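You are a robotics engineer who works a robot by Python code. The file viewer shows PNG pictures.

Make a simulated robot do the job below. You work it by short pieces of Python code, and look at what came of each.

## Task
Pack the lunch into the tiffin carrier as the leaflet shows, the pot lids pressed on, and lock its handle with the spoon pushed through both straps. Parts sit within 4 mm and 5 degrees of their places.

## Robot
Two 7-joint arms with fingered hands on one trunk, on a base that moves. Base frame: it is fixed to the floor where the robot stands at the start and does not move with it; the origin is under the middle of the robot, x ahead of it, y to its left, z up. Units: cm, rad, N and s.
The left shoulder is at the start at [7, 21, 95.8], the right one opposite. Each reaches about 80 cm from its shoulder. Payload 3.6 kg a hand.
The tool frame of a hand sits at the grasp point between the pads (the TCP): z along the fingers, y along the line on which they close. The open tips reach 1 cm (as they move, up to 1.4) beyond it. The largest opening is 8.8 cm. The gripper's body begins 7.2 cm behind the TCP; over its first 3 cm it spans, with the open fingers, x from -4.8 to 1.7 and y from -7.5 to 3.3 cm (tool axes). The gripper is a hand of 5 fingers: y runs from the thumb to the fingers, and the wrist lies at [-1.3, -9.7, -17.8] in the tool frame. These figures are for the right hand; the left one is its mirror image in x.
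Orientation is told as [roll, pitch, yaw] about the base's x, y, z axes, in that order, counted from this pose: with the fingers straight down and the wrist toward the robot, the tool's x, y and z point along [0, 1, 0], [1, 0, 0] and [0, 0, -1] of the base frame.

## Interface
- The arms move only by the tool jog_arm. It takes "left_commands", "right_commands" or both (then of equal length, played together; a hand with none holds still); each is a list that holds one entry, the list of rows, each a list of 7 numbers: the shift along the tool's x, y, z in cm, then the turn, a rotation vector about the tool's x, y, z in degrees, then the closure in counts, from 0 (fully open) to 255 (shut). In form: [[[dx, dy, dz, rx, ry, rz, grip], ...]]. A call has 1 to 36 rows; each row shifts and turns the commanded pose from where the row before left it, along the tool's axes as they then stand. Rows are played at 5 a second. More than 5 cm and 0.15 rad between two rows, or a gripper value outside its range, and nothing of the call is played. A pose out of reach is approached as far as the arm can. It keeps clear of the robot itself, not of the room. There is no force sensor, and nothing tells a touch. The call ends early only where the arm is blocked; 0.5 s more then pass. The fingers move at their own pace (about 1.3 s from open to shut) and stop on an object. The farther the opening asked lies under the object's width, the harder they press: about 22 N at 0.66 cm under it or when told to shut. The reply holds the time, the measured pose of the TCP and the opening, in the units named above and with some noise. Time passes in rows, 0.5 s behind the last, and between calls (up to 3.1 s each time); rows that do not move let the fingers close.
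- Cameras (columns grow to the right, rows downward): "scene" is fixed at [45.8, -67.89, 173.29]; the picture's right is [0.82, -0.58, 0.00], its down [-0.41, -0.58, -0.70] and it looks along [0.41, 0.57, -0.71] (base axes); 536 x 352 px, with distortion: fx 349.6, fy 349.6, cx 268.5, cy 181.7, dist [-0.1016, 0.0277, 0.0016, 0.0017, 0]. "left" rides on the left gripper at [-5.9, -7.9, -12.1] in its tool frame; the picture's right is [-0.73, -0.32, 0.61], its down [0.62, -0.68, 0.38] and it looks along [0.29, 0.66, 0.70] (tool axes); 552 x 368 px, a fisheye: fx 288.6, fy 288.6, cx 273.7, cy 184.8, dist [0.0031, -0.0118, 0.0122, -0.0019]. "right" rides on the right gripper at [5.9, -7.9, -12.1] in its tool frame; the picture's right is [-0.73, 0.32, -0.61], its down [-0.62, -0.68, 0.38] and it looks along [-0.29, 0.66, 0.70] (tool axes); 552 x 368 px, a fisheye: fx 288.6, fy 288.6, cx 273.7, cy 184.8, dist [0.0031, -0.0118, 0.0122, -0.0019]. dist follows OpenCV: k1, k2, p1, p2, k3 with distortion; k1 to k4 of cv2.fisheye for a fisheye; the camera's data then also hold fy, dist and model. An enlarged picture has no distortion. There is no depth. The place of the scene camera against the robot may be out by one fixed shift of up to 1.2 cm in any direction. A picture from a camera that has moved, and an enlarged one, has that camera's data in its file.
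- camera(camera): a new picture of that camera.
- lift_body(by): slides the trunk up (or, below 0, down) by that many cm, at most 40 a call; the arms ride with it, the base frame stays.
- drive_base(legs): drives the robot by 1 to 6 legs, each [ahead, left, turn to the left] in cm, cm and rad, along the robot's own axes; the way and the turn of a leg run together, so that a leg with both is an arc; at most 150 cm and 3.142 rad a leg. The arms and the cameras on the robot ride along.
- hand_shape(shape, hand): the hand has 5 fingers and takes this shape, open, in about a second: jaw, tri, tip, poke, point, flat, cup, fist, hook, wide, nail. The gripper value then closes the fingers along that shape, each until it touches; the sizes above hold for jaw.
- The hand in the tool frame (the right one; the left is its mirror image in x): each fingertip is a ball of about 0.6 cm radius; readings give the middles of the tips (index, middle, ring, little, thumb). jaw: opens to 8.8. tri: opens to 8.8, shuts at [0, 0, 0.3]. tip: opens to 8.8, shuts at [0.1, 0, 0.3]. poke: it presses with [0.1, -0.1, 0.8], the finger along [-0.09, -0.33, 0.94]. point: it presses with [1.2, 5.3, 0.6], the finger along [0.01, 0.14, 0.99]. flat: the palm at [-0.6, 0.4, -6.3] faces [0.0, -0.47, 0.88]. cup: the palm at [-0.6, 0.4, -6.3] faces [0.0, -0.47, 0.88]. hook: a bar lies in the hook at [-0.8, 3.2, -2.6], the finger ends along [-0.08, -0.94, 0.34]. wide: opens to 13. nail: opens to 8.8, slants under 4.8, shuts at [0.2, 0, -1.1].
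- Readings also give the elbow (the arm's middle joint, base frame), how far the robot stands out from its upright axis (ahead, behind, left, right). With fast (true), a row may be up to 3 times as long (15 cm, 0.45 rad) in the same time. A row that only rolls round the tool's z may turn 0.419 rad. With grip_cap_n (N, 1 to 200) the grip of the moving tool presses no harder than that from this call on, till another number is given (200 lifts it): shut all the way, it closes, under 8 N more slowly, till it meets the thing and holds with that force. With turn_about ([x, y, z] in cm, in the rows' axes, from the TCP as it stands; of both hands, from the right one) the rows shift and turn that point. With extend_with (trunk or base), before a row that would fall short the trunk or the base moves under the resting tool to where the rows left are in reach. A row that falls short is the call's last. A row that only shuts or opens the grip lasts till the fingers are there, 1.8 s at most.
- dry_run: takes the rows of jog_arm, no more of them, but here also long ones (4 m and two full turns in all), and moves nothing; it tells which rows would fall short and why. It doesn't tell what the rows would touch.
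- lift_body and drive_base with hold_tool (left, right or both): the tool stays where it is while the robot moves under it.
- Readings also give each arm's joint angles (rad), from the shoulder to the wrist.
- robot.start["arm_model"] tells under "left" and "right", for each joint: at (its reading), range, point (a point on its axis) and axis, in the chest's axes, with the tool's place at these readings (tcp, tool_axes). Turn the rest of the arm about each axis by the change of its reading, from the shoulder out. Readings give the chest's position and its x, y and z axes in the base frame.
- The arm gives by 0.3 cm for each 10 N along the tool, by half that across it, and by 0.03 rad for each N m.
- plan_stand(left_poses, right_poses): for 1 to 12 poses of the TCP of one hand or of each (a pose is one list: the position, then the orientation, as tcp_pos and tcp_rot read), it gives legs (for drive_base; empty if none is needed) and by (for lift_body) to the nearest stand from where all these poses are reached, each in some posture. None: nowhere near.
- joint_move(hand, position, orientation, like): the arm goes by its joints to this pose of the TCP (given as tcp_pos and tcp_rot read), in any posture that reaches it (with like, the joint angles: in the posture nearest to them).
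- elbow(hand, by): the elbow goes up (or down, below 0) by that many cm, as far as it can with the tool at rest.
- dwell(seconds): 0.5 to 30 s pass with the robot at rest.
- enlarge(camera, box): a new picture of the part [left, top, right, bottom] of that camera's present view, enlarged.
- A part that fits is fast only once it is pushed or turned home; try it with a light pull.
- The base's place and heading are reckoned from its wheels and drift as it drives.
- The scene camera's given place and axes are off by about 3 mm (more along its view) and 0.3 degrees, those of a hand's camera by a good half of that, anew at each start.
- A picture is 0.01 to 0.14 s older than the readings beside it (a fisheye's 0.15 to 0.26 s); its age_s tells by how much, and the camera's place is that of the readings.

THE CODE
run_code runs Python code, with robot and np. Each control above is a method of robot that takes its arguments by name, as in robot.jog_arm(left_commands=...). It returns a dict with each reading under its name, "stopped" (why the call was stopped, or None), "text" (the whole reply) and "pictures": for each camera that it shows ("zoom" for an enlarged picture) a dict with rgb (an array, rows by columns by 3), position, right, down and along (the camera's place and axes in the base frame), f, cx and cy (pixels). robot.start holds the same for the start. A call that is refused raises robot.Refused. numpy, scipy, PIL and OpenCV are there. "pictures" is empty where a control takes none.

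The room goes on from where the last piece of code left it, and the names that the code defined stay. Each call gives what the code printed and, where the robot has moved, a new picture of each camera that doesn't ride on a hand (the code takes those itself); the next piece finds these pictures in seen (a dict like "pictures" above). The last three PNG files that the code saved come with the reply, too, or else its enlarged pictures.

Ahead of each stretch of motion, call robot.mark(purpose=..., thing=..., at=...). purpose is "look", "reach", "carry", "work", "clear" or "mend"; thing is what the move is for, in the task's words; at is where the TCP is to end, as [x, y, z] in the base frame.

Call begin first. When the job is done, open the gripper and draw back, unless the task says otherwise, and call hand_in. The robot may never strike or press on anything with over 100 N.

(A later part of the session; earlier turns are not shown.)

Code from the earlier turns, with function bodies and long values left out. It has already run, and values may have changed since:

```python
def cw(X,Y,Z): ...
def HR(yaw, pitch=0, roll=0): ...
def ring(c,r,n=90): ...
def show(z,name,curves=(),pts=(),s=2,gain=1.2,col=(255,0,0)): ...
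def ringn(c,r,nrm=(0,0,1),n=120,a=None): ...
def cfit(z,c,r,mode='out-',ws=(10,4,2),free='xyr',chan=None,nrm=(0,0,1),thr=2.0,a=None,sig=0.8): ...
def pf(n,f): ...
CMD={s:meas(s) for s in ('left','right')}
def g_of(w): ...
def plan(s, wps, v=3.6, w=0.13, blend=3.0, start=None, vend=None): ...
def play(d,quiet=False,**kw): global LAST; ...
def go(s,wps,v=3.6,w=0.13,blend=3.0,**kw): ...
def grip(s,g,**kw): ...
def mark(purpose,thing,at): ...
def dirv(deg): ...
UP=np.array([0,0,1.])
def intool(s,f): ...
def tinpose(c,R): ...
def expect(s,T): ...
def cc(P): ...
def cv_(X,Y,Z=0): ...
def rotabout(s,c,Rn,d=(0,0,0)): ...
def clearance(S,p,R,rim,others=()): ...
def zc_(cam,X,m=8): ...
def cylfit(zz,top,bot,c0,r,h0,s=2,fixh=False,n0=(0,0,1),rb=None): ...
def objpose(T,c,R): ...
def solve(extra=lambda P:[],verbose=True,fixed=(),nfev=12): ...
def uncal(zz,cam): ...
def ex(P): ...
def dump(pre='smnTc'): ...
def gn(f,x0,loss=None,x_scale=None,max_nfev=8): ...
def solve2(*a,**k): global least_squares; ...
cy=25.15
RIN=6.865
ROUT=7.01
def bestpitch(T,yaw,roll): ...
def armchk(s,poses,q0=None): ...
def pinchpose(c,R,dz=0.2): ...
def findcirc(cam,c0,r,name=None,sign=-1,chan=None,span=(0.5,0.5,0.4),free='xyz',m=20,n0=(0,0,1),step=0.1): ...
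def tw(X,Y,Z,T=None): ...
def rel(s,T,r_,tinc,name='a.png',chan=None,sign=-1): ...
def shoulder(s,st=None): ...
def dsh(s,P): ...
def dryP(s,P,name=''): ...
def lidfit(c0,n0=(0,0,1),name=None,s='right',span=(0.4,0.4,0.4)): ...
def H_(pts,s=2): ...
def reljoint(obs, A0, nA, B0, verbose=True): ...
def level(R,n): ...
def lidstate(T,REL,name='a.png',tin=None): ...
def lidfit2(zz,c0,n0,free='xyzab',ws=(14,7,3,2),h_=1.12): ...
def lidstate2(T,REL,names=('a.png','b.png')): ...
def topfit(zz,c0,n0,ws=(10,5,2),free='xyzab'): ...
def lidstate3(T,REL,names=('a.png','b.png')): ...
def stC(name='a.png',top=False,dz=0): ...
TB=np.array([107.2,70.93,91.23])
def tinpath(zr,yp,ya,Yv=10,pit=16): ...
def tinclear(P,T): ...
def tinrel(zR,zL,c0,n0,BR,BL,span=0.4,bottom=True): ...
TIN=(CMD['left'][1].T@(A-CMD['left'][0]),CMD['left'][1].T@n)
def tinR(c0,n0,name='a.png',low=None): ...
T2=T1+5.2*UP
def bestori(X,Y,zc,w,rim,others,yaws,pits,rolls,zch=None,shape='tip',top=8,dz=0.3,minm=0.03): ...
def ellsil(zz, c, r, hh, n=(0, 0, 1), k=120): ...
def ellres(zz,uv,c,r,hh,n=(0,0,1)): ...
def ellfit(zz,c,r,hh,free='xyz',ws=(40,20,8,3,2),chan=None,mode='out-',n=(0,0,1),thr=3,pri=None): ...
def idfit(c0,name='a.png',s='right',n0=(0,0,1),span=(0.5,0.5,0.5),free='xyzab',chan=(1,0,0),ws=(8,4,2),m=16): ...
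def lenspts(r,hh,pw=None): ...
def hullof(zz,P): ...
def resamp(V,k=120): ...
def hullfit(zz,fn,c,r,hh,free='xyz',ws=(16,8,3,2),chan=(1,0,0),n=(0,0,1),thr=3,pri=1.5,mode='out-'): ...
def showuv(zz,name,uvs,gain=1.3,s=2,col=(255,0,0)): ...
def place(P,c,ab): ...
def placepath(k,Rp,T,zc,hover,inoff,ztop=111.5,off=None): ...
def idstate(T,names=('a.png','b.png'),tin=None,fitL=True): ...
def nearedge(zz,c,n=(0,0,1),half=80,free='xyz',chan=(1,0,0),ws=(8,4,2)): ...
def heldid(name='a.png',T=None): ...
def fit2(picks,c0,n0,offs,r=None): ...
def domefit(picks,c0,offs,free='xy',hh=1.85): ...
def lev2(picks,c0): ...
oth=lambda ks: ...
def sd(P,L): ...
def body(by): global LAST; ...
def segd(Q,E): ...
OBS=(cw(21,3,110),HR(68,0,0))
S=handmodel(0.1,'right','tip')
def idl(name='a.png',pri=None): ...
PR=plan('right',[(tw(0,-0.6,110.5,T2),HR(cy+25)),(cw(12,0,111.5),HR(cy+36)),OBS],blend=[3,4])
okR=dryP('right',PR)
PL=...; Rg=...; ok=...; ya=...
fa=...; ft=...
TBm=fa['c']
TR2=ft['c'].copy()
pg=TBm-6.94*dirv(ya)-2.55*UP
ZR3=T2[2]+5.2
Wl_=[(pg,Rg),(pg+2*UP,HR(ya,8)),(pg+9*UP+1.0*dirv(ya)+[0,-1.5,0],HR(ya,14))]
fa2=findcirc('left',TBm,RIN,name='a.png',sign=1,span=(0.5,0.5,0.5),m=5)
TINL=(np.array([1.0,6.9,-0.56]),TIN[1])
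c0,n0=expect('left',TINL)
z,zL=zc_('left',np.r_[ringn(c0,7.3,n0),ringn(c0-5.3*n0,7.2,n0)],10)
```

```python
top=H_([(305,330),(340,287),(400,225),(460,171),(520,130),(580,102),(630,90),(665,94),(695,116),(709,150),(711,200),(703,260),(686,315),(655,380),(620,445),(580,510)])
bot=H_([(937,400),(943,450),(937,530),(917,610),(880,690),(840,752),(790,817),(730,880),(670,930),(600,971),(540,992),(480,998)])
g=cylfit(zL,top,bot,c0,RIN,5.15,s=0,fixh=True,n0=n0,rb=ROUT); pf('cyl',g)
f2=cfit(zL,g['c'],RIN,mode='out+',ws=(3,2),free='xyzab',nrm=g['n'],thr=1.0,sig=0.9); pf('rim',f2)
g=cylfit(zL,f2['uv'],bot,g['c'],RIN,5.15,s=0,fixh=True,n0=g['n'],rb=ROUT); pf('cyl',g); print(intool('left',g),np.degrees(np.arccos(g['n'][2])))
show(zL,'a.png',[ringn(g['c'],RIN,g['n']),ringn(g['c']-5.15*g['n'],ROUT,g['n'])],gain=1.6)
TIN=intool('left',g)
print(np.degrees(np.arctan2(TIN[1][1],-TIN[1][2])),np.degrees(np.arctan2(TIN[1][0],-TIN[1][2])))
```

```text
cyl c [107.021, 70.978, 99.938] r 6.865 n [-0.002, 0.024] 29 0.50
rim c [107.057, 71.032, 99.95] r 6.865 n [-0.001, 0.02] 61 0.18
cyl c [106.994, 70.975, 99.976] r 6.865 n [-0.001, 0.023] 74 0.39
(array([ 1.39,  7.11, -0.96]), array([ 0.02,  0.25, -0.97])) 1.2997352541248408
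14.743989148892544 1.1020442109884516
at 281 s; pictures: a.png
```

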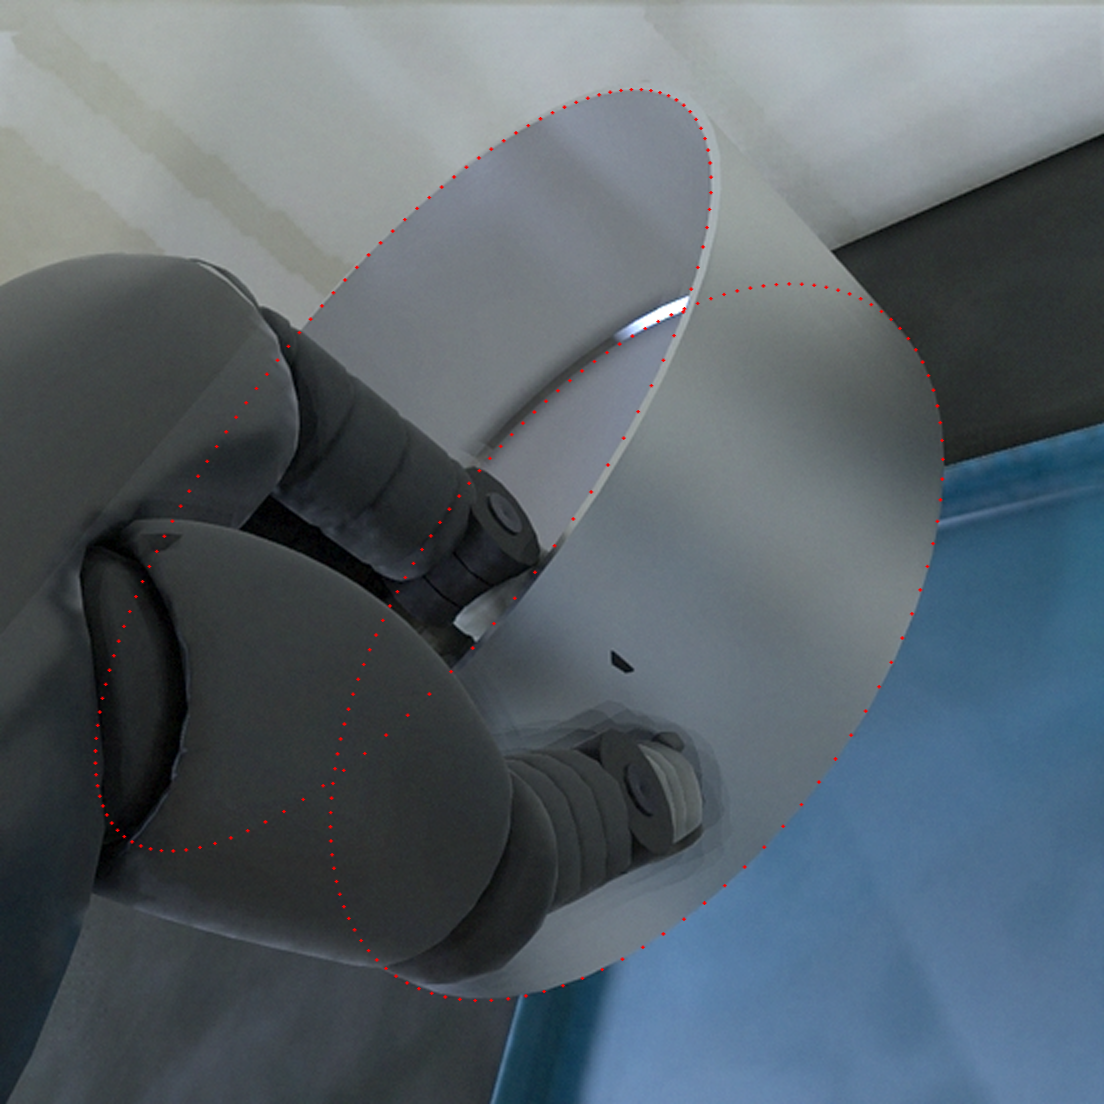

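```python
def tinpath3(zr,yp,ya,Yv=10):
    Rp=HR(yp,15); Rp=level(Rp,Rp@TIN[1]); ym=(ya+yp)/2
    return [(tinpose(cw(-18,Yv+1,113),HR(ym,14)),HR(ym,14)),(tinpose(tw(0,5.5,113.8,T2),Rp),Rp),(tinpose(tw(0,4.5,zr+1.8,T2),Rp),Rp),(tinpose(tw(0,0,zr+1.0,T2),Rp),Rp),(tinpose(tw(0,0,zr-0.2,T2),Rp),Rp)]
W=tinpath3(ZR3,cy+5,ya); ok=dryP('left',plan('left',W,blend=[7,3,1,0.5]))
P=plan('left',W[:3],blend=[7,3]); tc=tinclear(P,TIN)
for o in tc: print(o)
if ok and min(o[1] for o in tc)>0.7 and min(o[2] for o in tc)>0.7:
    play({'left':P})
    c0,n0=expect('left',TIN)
    z,zR=zc_('right',np.r_[ringn(c0,7.2,n0),ring(T2,7.2)],8); show(zR,'a.png',[ringn(c0,RIN,n0)[::2],ringn(c0-5.15*n0,ROUT,n0)[::2],ring(TR2,RIN)[::2]],gain=1.4)
    z,zL=zc_('left',np.r_[ringn(c0,7.2,n0),ring(T2,7.2)],8); show(zL,'b.png',[ringn(c0,RIN,n0)[::2],ringn(c0-5.15*n0,ROUT,n0)[::2],ring(T2,RIN)[::2]],gain=1.6)
```

```text
dry  every row is in reach
([-31.7, 36.1, 100.4], np.float64(35.3), np.float64(20.12))
([-30.6, 34.2, 101.4], np.float64(33.14), np.float64(18.4))
([-29.1, 31.4, 102.8], np.float64(30.03), np.float64(15.67))
([-27.6, 28.6, 104.2], np.float64(26.82), np.float64(13.16))
([-26.0, 25.7, 105.6], np.float64(23.62), np.float64(11.14))
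([-24.5, 22.9, 107.0], np.float64(20.42), np.float64(9.86))
([-22.9, 20.0, 108.5], np.float64(17.22), np.float64(9.57))
([-21.4, 17.2, 109.9], np.float64(14.04), np.float64(10.31))
([-19.6, 14.4, 111.2], np.float64(10.81), np.float64(9.78))
([-17.2, 12.0, 112.3], np.float64(7.47), np.float64(7.98))
([-14.3, 10.2, 113.0], np.float64(4.37), np.float64(5.64))
([-10.9, 8.9, 113.3], np.float64(2.2), np.float64(3.94))
([-7.4, 7.9, 113.5], np.float64(1.8), np.float64(4.3))
([-4.0, 6.8, 113.6], np.float64(1.93), np.float64(5.19))
([-0.7, 5.8, 112.9], np.float64(1.59), np.float64(6.42))
([-0.1, 5.3, 109.6], np.float64(1.28), np.float64(4.48))
([-0.1, 5.0, 106.3], np.float64(1.14), np.float64(4.18))
([-0.1, 4.8, 104.1], np.float64(1.07), np.float64(3.86))
([-0.1, 4.7, 103.2], np.float64(1.01), np.float64(3.58))
t 286.0 stopped None chest [48.32, 15.69, 108.81]
  left [86.33, 23.79, 100.68] [1.4, -14.8, 29.7] w 0.0 q [2.67, -0.02, -2.08, 2.25, 1.6, -1.25, 2.37] elb [66.2, 37.71, 135.2]
  lag [-0.01  0.03  0.26] [ 0.28  0.05 -0.06]
at 286 s; pictures: scene, a.png, b.png
```

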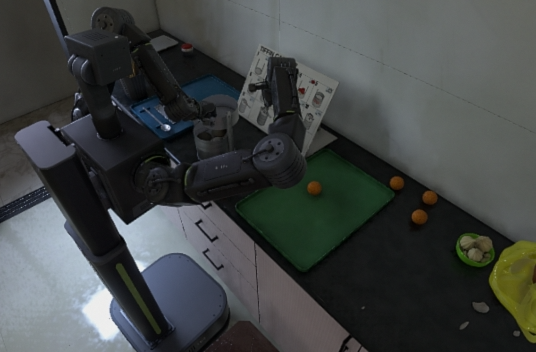

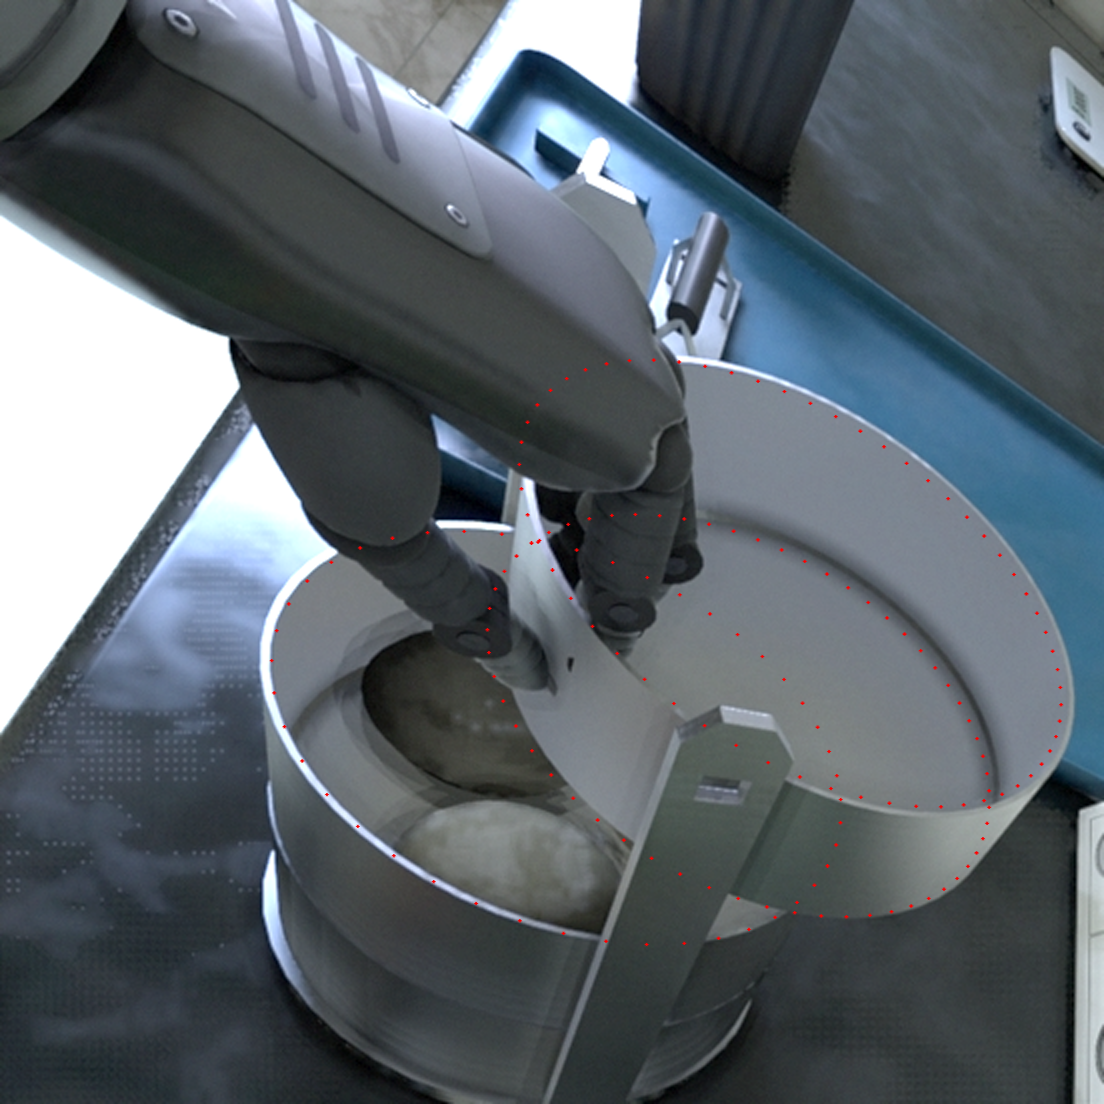

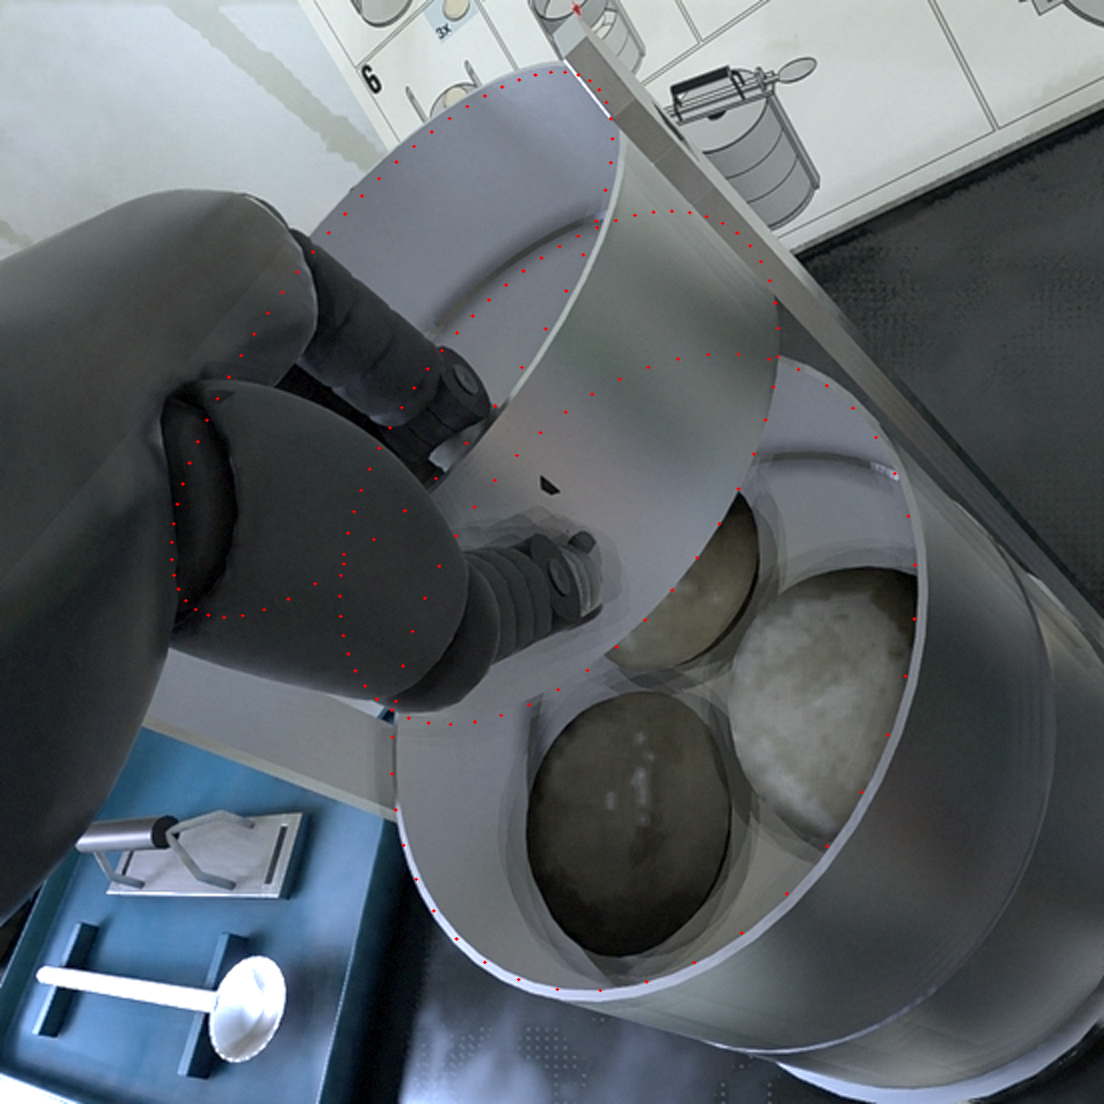

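```python
obs,res=tinrel(zR,zL,c0,n0,TR2,T2)
A,n,B=reljoint(obs,c0,n0,TR2)
offL=res[1][1]['c']-B
show(zR,'a.png',[ringn(A,RIN,n)[::2],ringn(A-5.15*n,ROUT,n)[::2],ring(B,RIN)[::2]],gain=1.4)
print(cc(res[0][0]['c'])-cc(res[0][1]['c']),cc(res[1][0]['c'])-cc(res[1][1]['c']))
z,zh2=zc_('left',np.array([[75,73,87],[74,48,87],[86,50,86],[84,71,91]]),8); show(zh2,'b.png',gain=1.0)
```

```text
held 0 c [91.639, 28.347, 103.18] r 6.865 n [-0.003, -0.03] 64 0.07
low 0 c [87.463, 26.648, 95.721] r 6.865 n [0.0, 0.0] 53 0.19
held 1 c [91.676, 27.868, 103.329] r 6.865 n [0.006, -0.012] 27 0.45
low 1 c [87.369, 26.356, 96.029] r 6.865 n [0.0, 0.0] 57 0.21
rel [0.46 4.41 7.46] n [ 0.02 -0.  ] sd [0.05 0.05 0.05] off [-0.08 -0.17 -0.  ] rms 0.67
[0.24 4.5  7.46] [0.46 4.54 7.3 ]
at 286 s; pictures: a.png, b.png
```

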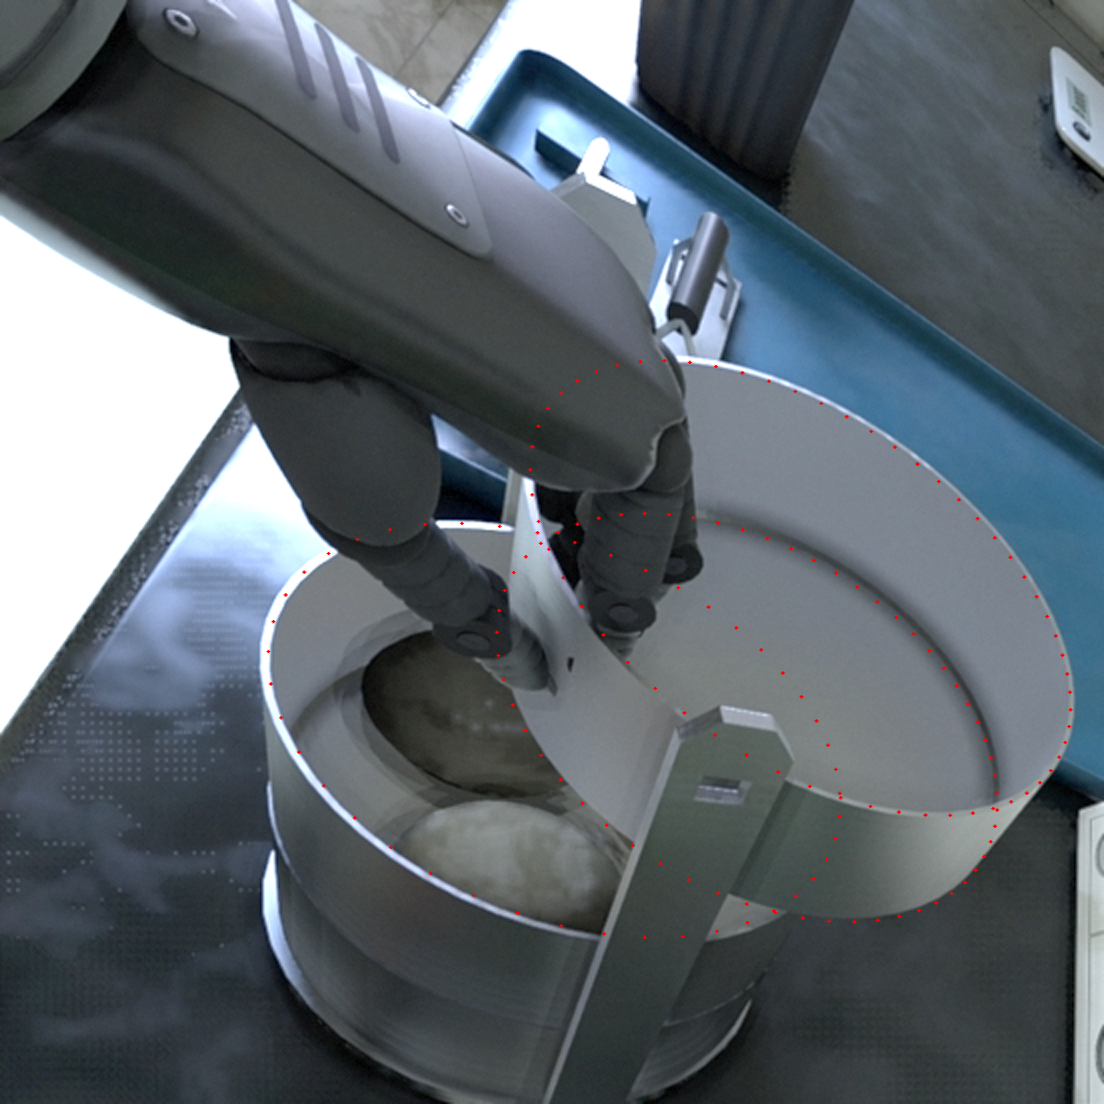

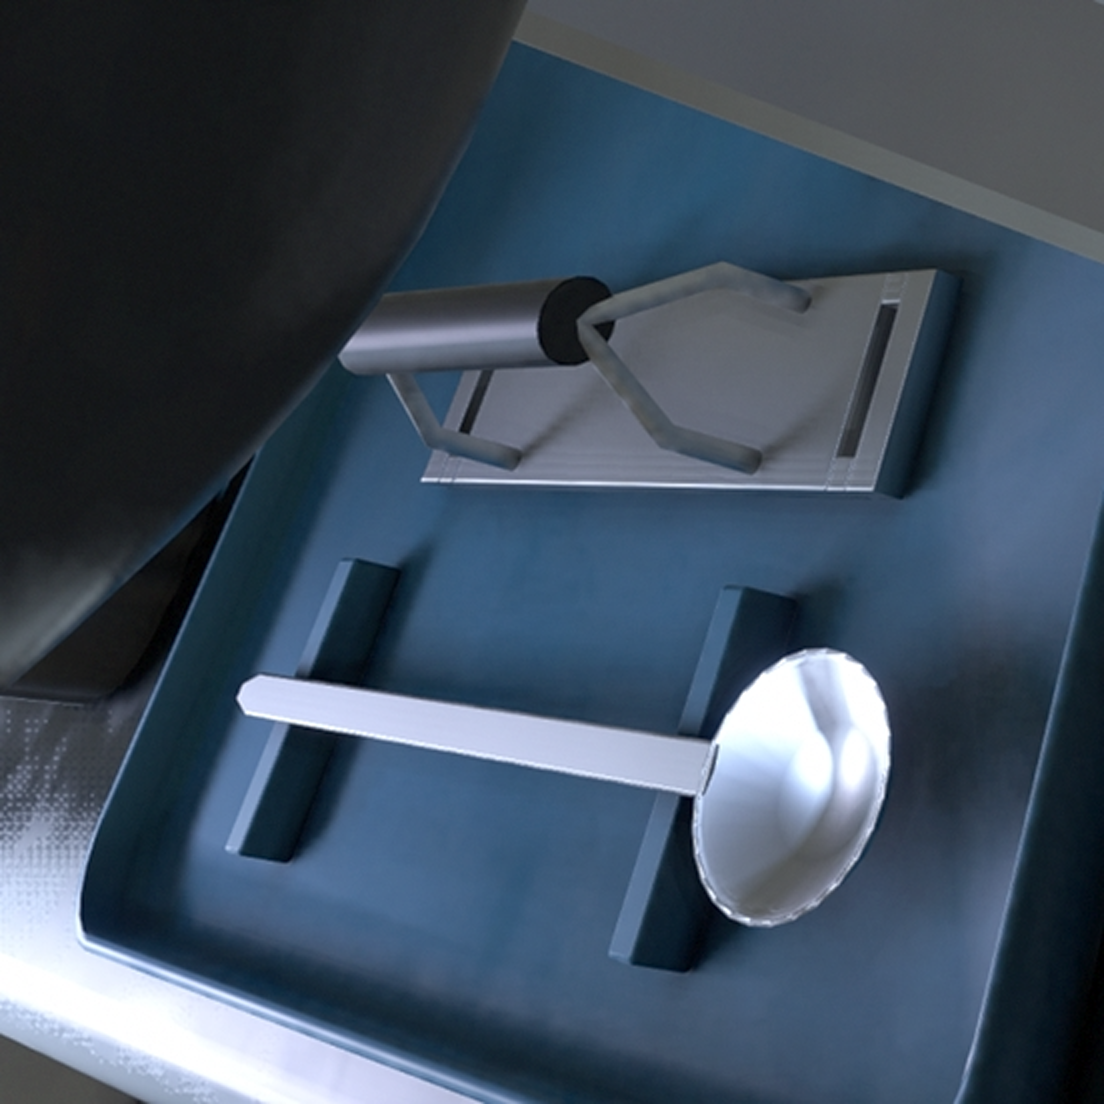

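```python
def camR(z): return np.c_[z['right'],z['down'],z['along']]
top=H_([(310,235),(350,190),(400,147),(450,110),(500,80),(545,66),(621,150),(612,200),(595,260),(570,305),(540,355),(510,395)])
bot=H_([(777,320),(778,360),(770,410),(752,465),(730,510),(700,555),(660,605),(620,645)])
g=cylfit(zL,top,bot,c0,RIN,5.15,s=0,fixh=True,n0=n0,rb=ROUT); pf('cyl',g)
f2=cfit(zL,g['c'],RIN,mode='out+',ws=(2,),free='xyzab',nrm=g['n'],thr=1.0,sig=0.9); pf('rim',f2)
g=cylfit(zL,f2['uv'],bot,g['c'],RIN,5.15,s=0,fixh=True,n0=g['n'],rb=ROUT); pf('cyl',g)
print('left',cc(g['c'])-cc(res[1][1]['c']))
show(zL,'b.png',[ringn(g['c'],RIN,g['n'])[::2],ringn(g['c']-5.15*g['n'],ROUT,g['n'])[::2],ring(res[1][1]['c'],RIN)[::2]],gain=1.6)
botR=H_([(520,700),(545,755),(580,800),(620,835),(750,902),(800,914),(850,917),(900,913),(940,897)])
gR=cylfit(zR,res[0][0]['uv'],botR,res[0][0]['c'],RIN,5.15,s=0,fixh=True,n0=res[0][0]['n'],rb=ROUT); pf('cylR',gR)
print('right',cc(gR['c'])-cc(res[0][1]['c']))
obs2=[(zR,res[0][0]['uv'],'A',RIN,0,0),(zR,botR,'A',ROUT,5.15,0),obs[1],(zL,f2['uv'],'A',RIN,0,1),(zL,bot,'A',ROUT,5.15,1),obs[3]]
A,n,B=reljoint(obs2,c0,n0,TR2)
show(zR,'a.png',[ringn(A,RIN,n)[::2],ringn(A-5.15*n,ROUT,n)[::2],ring(B,RIN)[::2]],gain=1.4)
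```

```text
cyl c [91.336, 28.046, 103.384] r 6.865 n [-0.003, -0.038] 21 0.55
rim c [91.378, 28.075, 103.39] r 6.865 n [-0.006, -0.033] 40 0.22
cyl c [91.333, 28.04, 103.401] r 6.865 n [-0.007, -0.03] 49 0.29
left [0.16 4.3  7.37]
cylR c [91.633, 28.286, 103.22] r 6.865 n [-0.003, -0.028] 74 0.36
right [0.29 4.47 7.5 ]
rel [0.15 4.37 7.32] n [ 0.02 -0.02] sd [0.03 0.03 0.04] off [-0.2  -0.14  0.09] rms 0.41
at 286 s; pictures: b.png, a.png
```

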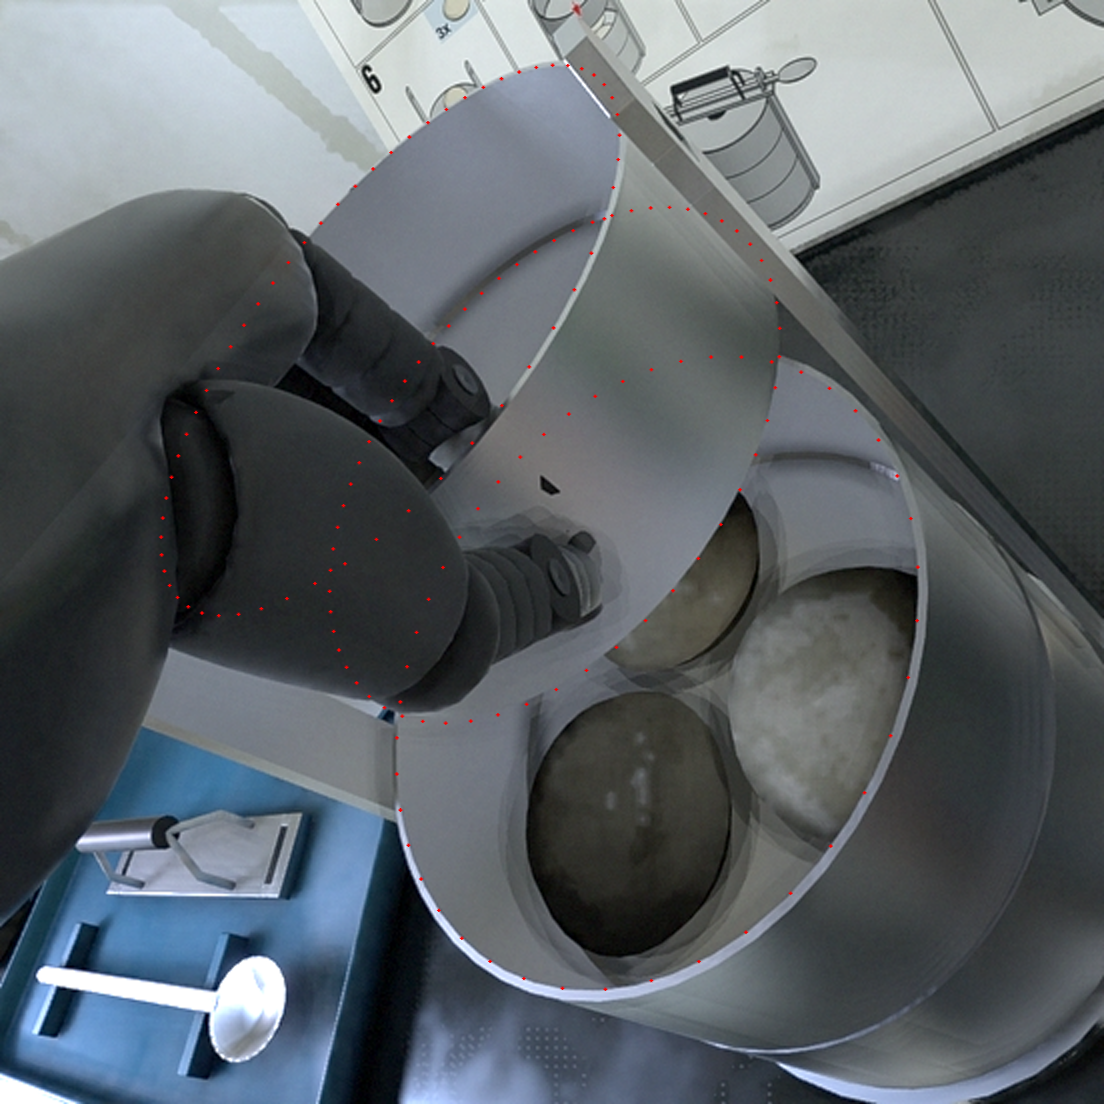

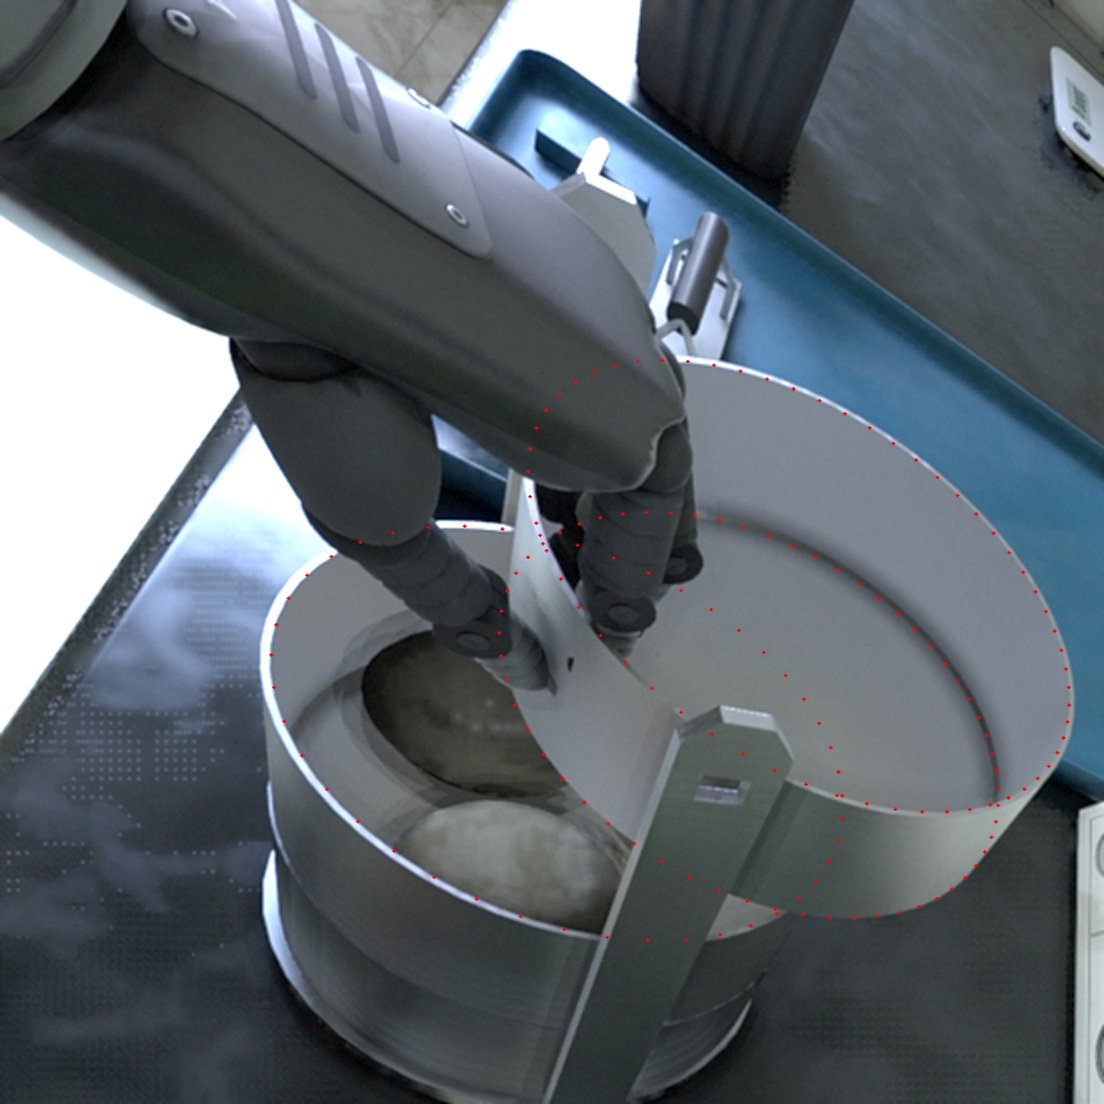

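```python
p,R=CMD['left']; cL=c0+0   # centre by the commanded pose
nn=np.array([-0.005,-0.028,1]); nn/=np.linalg.norm(nn)
Rn=level(R,nn); TIN=(TIN[0],R.T@nn)
p1=rotabout('left',cL,Rn,cv_(-0.18,-1.3,-0.3)); p2=rotabout('left',cL,Rn,cv_(-0.18,-4.36,-1.1))
P=plan('left',[(p1,Rn),(p2,Rn)],v=1.3,blend=0.5)
if dryP('left',P+plan('left',[(p2-1.3*UP,Rn)],start=(p2,Rn))):
    play({'left':P})
    c0,n0=expect('left',TIN)
    fa=tinR(B+6.25*UP,UP,low=B); print(cc(fa['c'])-cc(B))
    z,zL=zc_('left',np.r_[ringn(c0,7.2,n0),ring(T2,7.2)],8); show(zL,'b.png',[],gain=1.6)
```

```text
dry  every row is in reach
t 287.3 stopped None chest [48.31, 15.66, 108.85]
  left [82.24, 21.95, 99.8] [-0.1, -13.6, 30.1] w 0.0 q [2.62, -0.03, -1.94, 2.33, 1.63, -1.35, 2.5] elb [67.45, 37.69, 134.73]
  lag [-0.07 -0.04  0.33] [ 0.    0.13 -0.03]
tin c [87.766, 26.756, 102.073] r 6.865 n [-0.0, 0.006] 88 0.17
[-0.17  0.3   6.11]
at 287 s; pictures: scene, a.png, b.png
```

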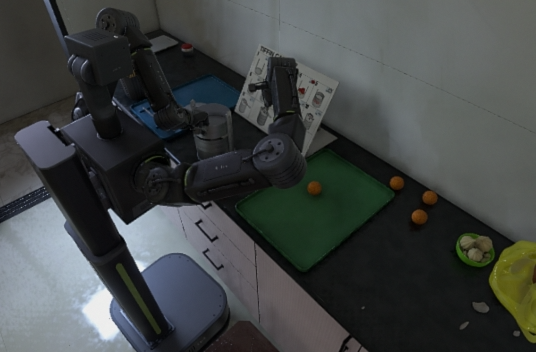

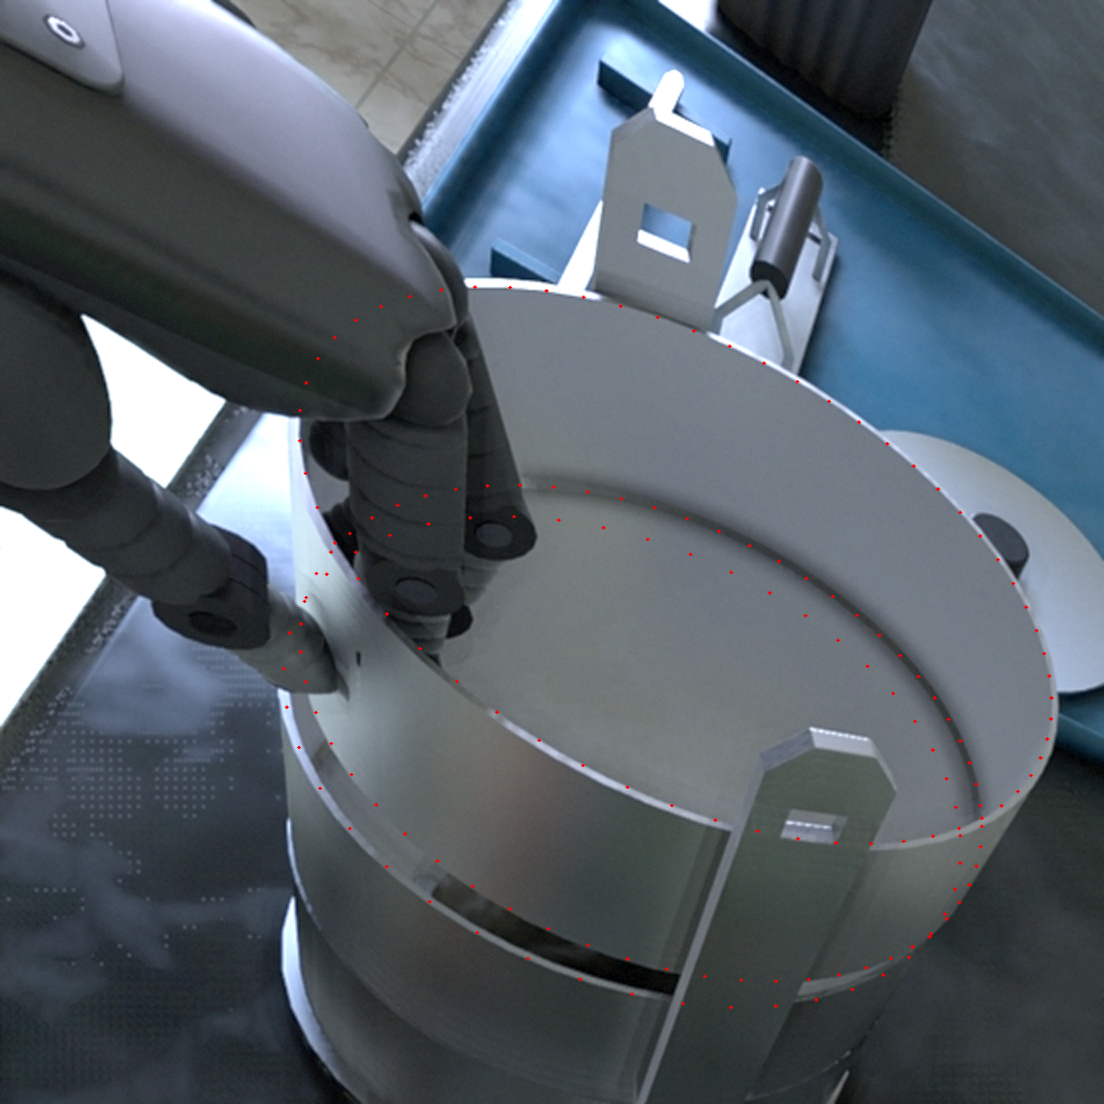

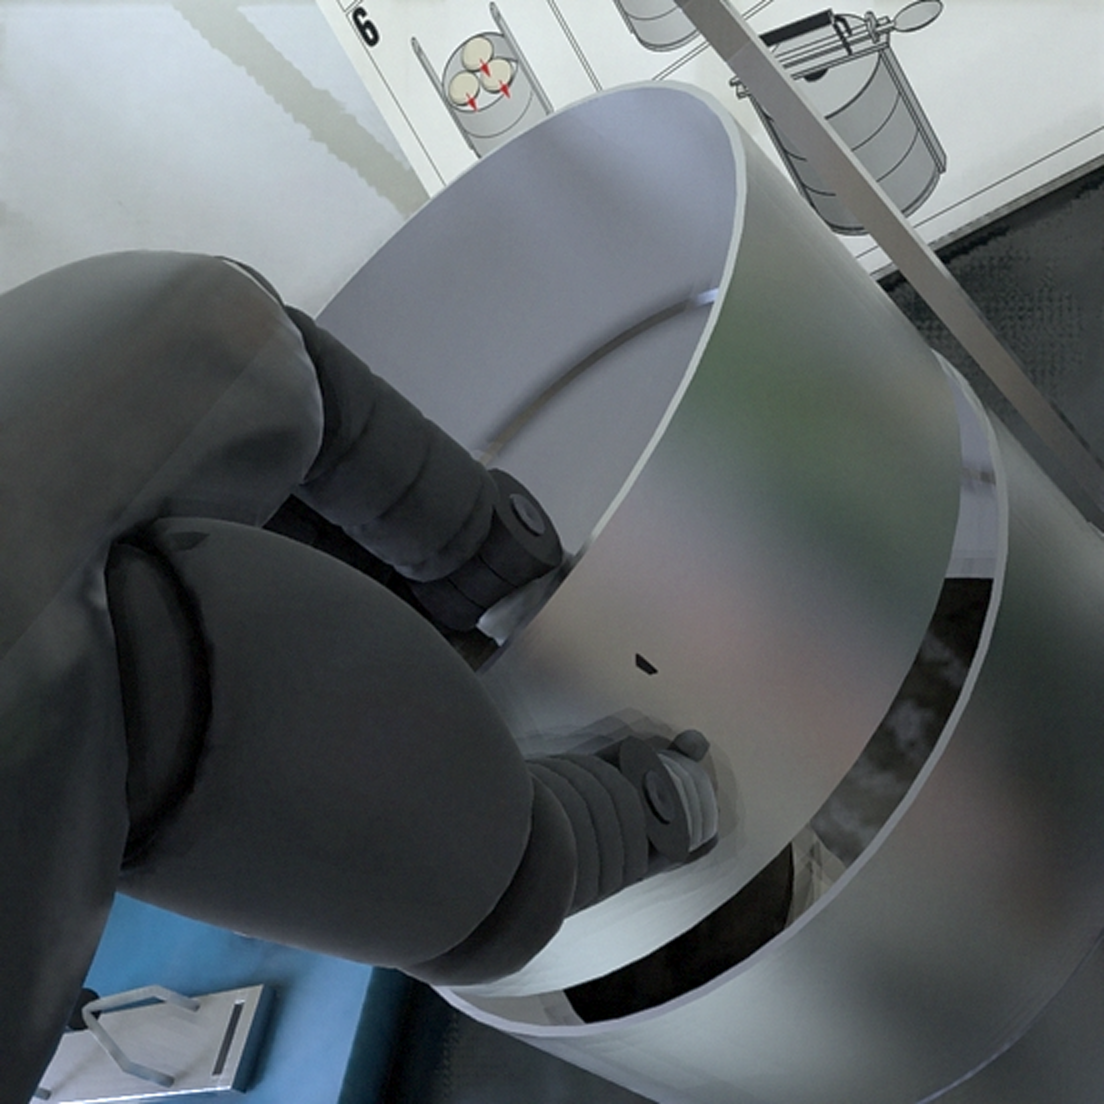

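```python
zR=fa['z']
botL=H_([(955,420),(960,480),(950,560),(925,640),(890,715),(850,775),(800,835),(750,882),(700,920),(640,956),(580,982),(520,996)])
lowL=H_([(985,420),(995,480),(994,570),(978,660),(950,735),(915,795),(860,865),(790,928),(720,973),(650,1005),(580,1022),(520,1022)])
topL=H_([(320,313),(380,245),(440,187),(500,143),(560,110),(620,89),(670,84),(710,103),(733,150),(735,210),(722,280),(690,360),(650,440),(605,515)])
botR=H_([(316,712),(345,765),(385,815),(440,868),(510,911),(590,947),(660,969),(820,978),(870,967),(910,950)])
lowR=H_([(292,715),(315,775),(350,822),(410,878),(470,921),(540,958),(610,983),(665,993),(810,996),(860,982)])
obs2=[(zR,fa['uv'],'A',RIN,0,0),(zR,botR,'A',ROUT,5.15,0),(zR,lowR,'B',RIN,0,0),(zL,topL,'A',RIN,0,1),(zL,botL,'A',ROUT,5.15,1),(zL,lowL,'B',RIN,0,1)]
A,n,B2=reljoint(obs2,fa['c'],UP,B); print(B2,B)
show(zR,'a.png',[ringn(A,RIN,n)[::2],ringn(A-5.15*n,ROUT,n)[::2],ring(B2,RIN)[::2]],gain=1.4)
```

```text
rel [-0.15  0.31  6.13] n [-0.01 -0.  ] sd [0.03 0.04 0.06] off [-0.46 -0.21  0.11] rms 0.97
[87.55 26.44 95.98] [87.57 26.48 95.96]
at 287 s; pictures: a.png
```

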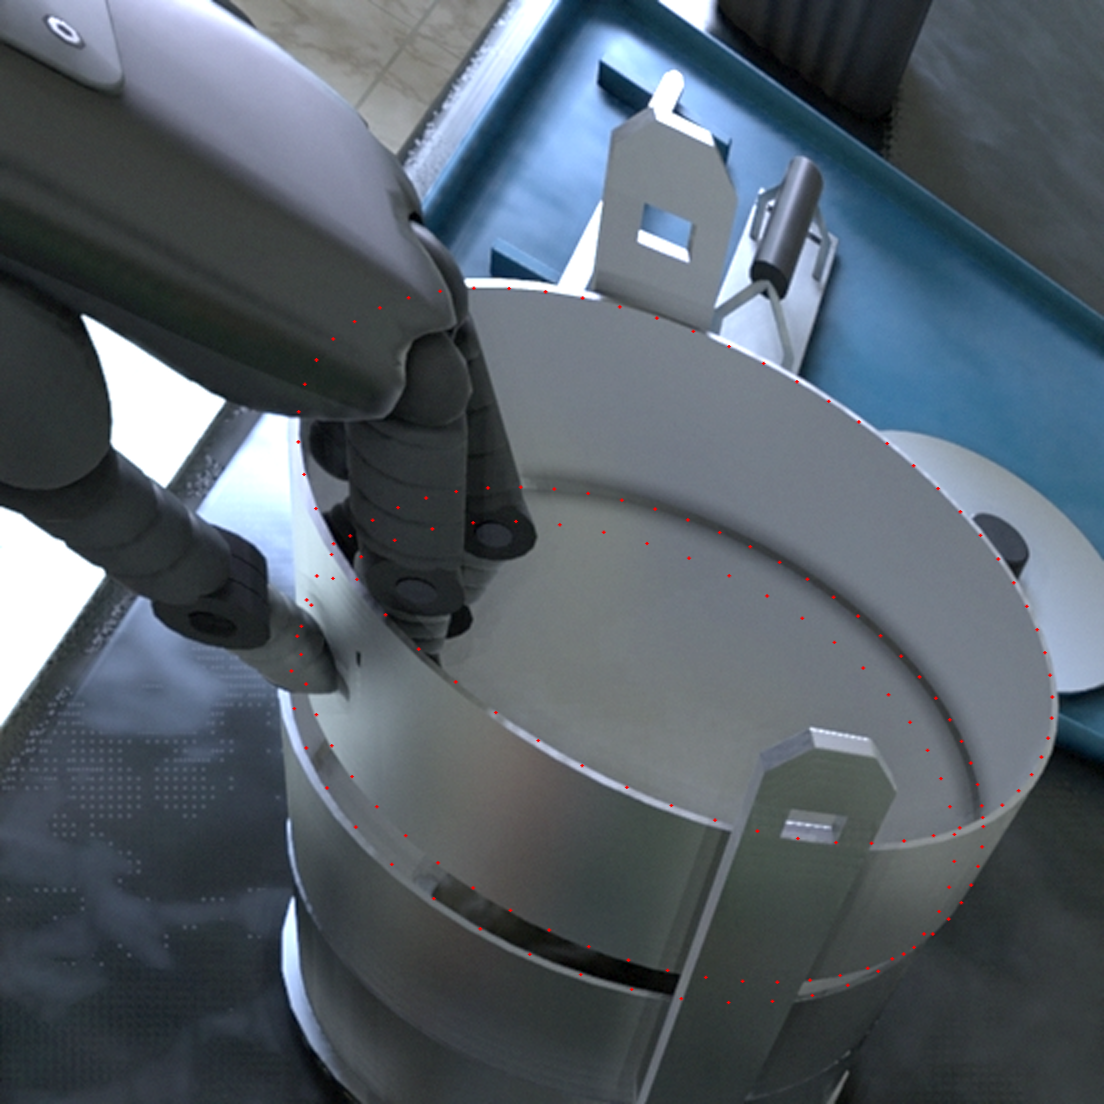

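```python
p,R=CMD['left']; d=cv_(0.12,-0.31)
mark('carry','third tin',p+d-1.1*UP)
play({'left':[(p+d*s_-k*UP,R,255) for s_,k in ((0.7,0.05),(1,0.2),(1,0.5),(1,0.8),(1,1.05),(1,1.15))]})
fa=tinR(B+5.2*UP,UP,low=B); print(cc(fa['c'])-cc(B))
z,zL=zc_('left',np.r_[ring(T2+5*UP,7.2),ring(T2,7.2)],8); show(zL,'b.png',[],gain=1.6)
```

```text
t 288.9 stopped None chest [48.3, 15.67, 108.78]
  left [82.11, 21.73, 98.73] [-0.1, -13.6, 30.1] w 0.0 q [2.56, -0.03, -1.92, 2.33, 1.6, -1.41, 2.54] elb [68.92, 37.67, 133.59]
  lag [ 0.03 -0.02  0.41] [ 0.    0.13 -0.03]
tin c [87.292, 26.469, 101.192] r 6.865 n [-0.01, -0.001] 85 0.10
[-0.11 -0.25  5.23]
at 289 s; pictures: scene, a.png, b.png
```

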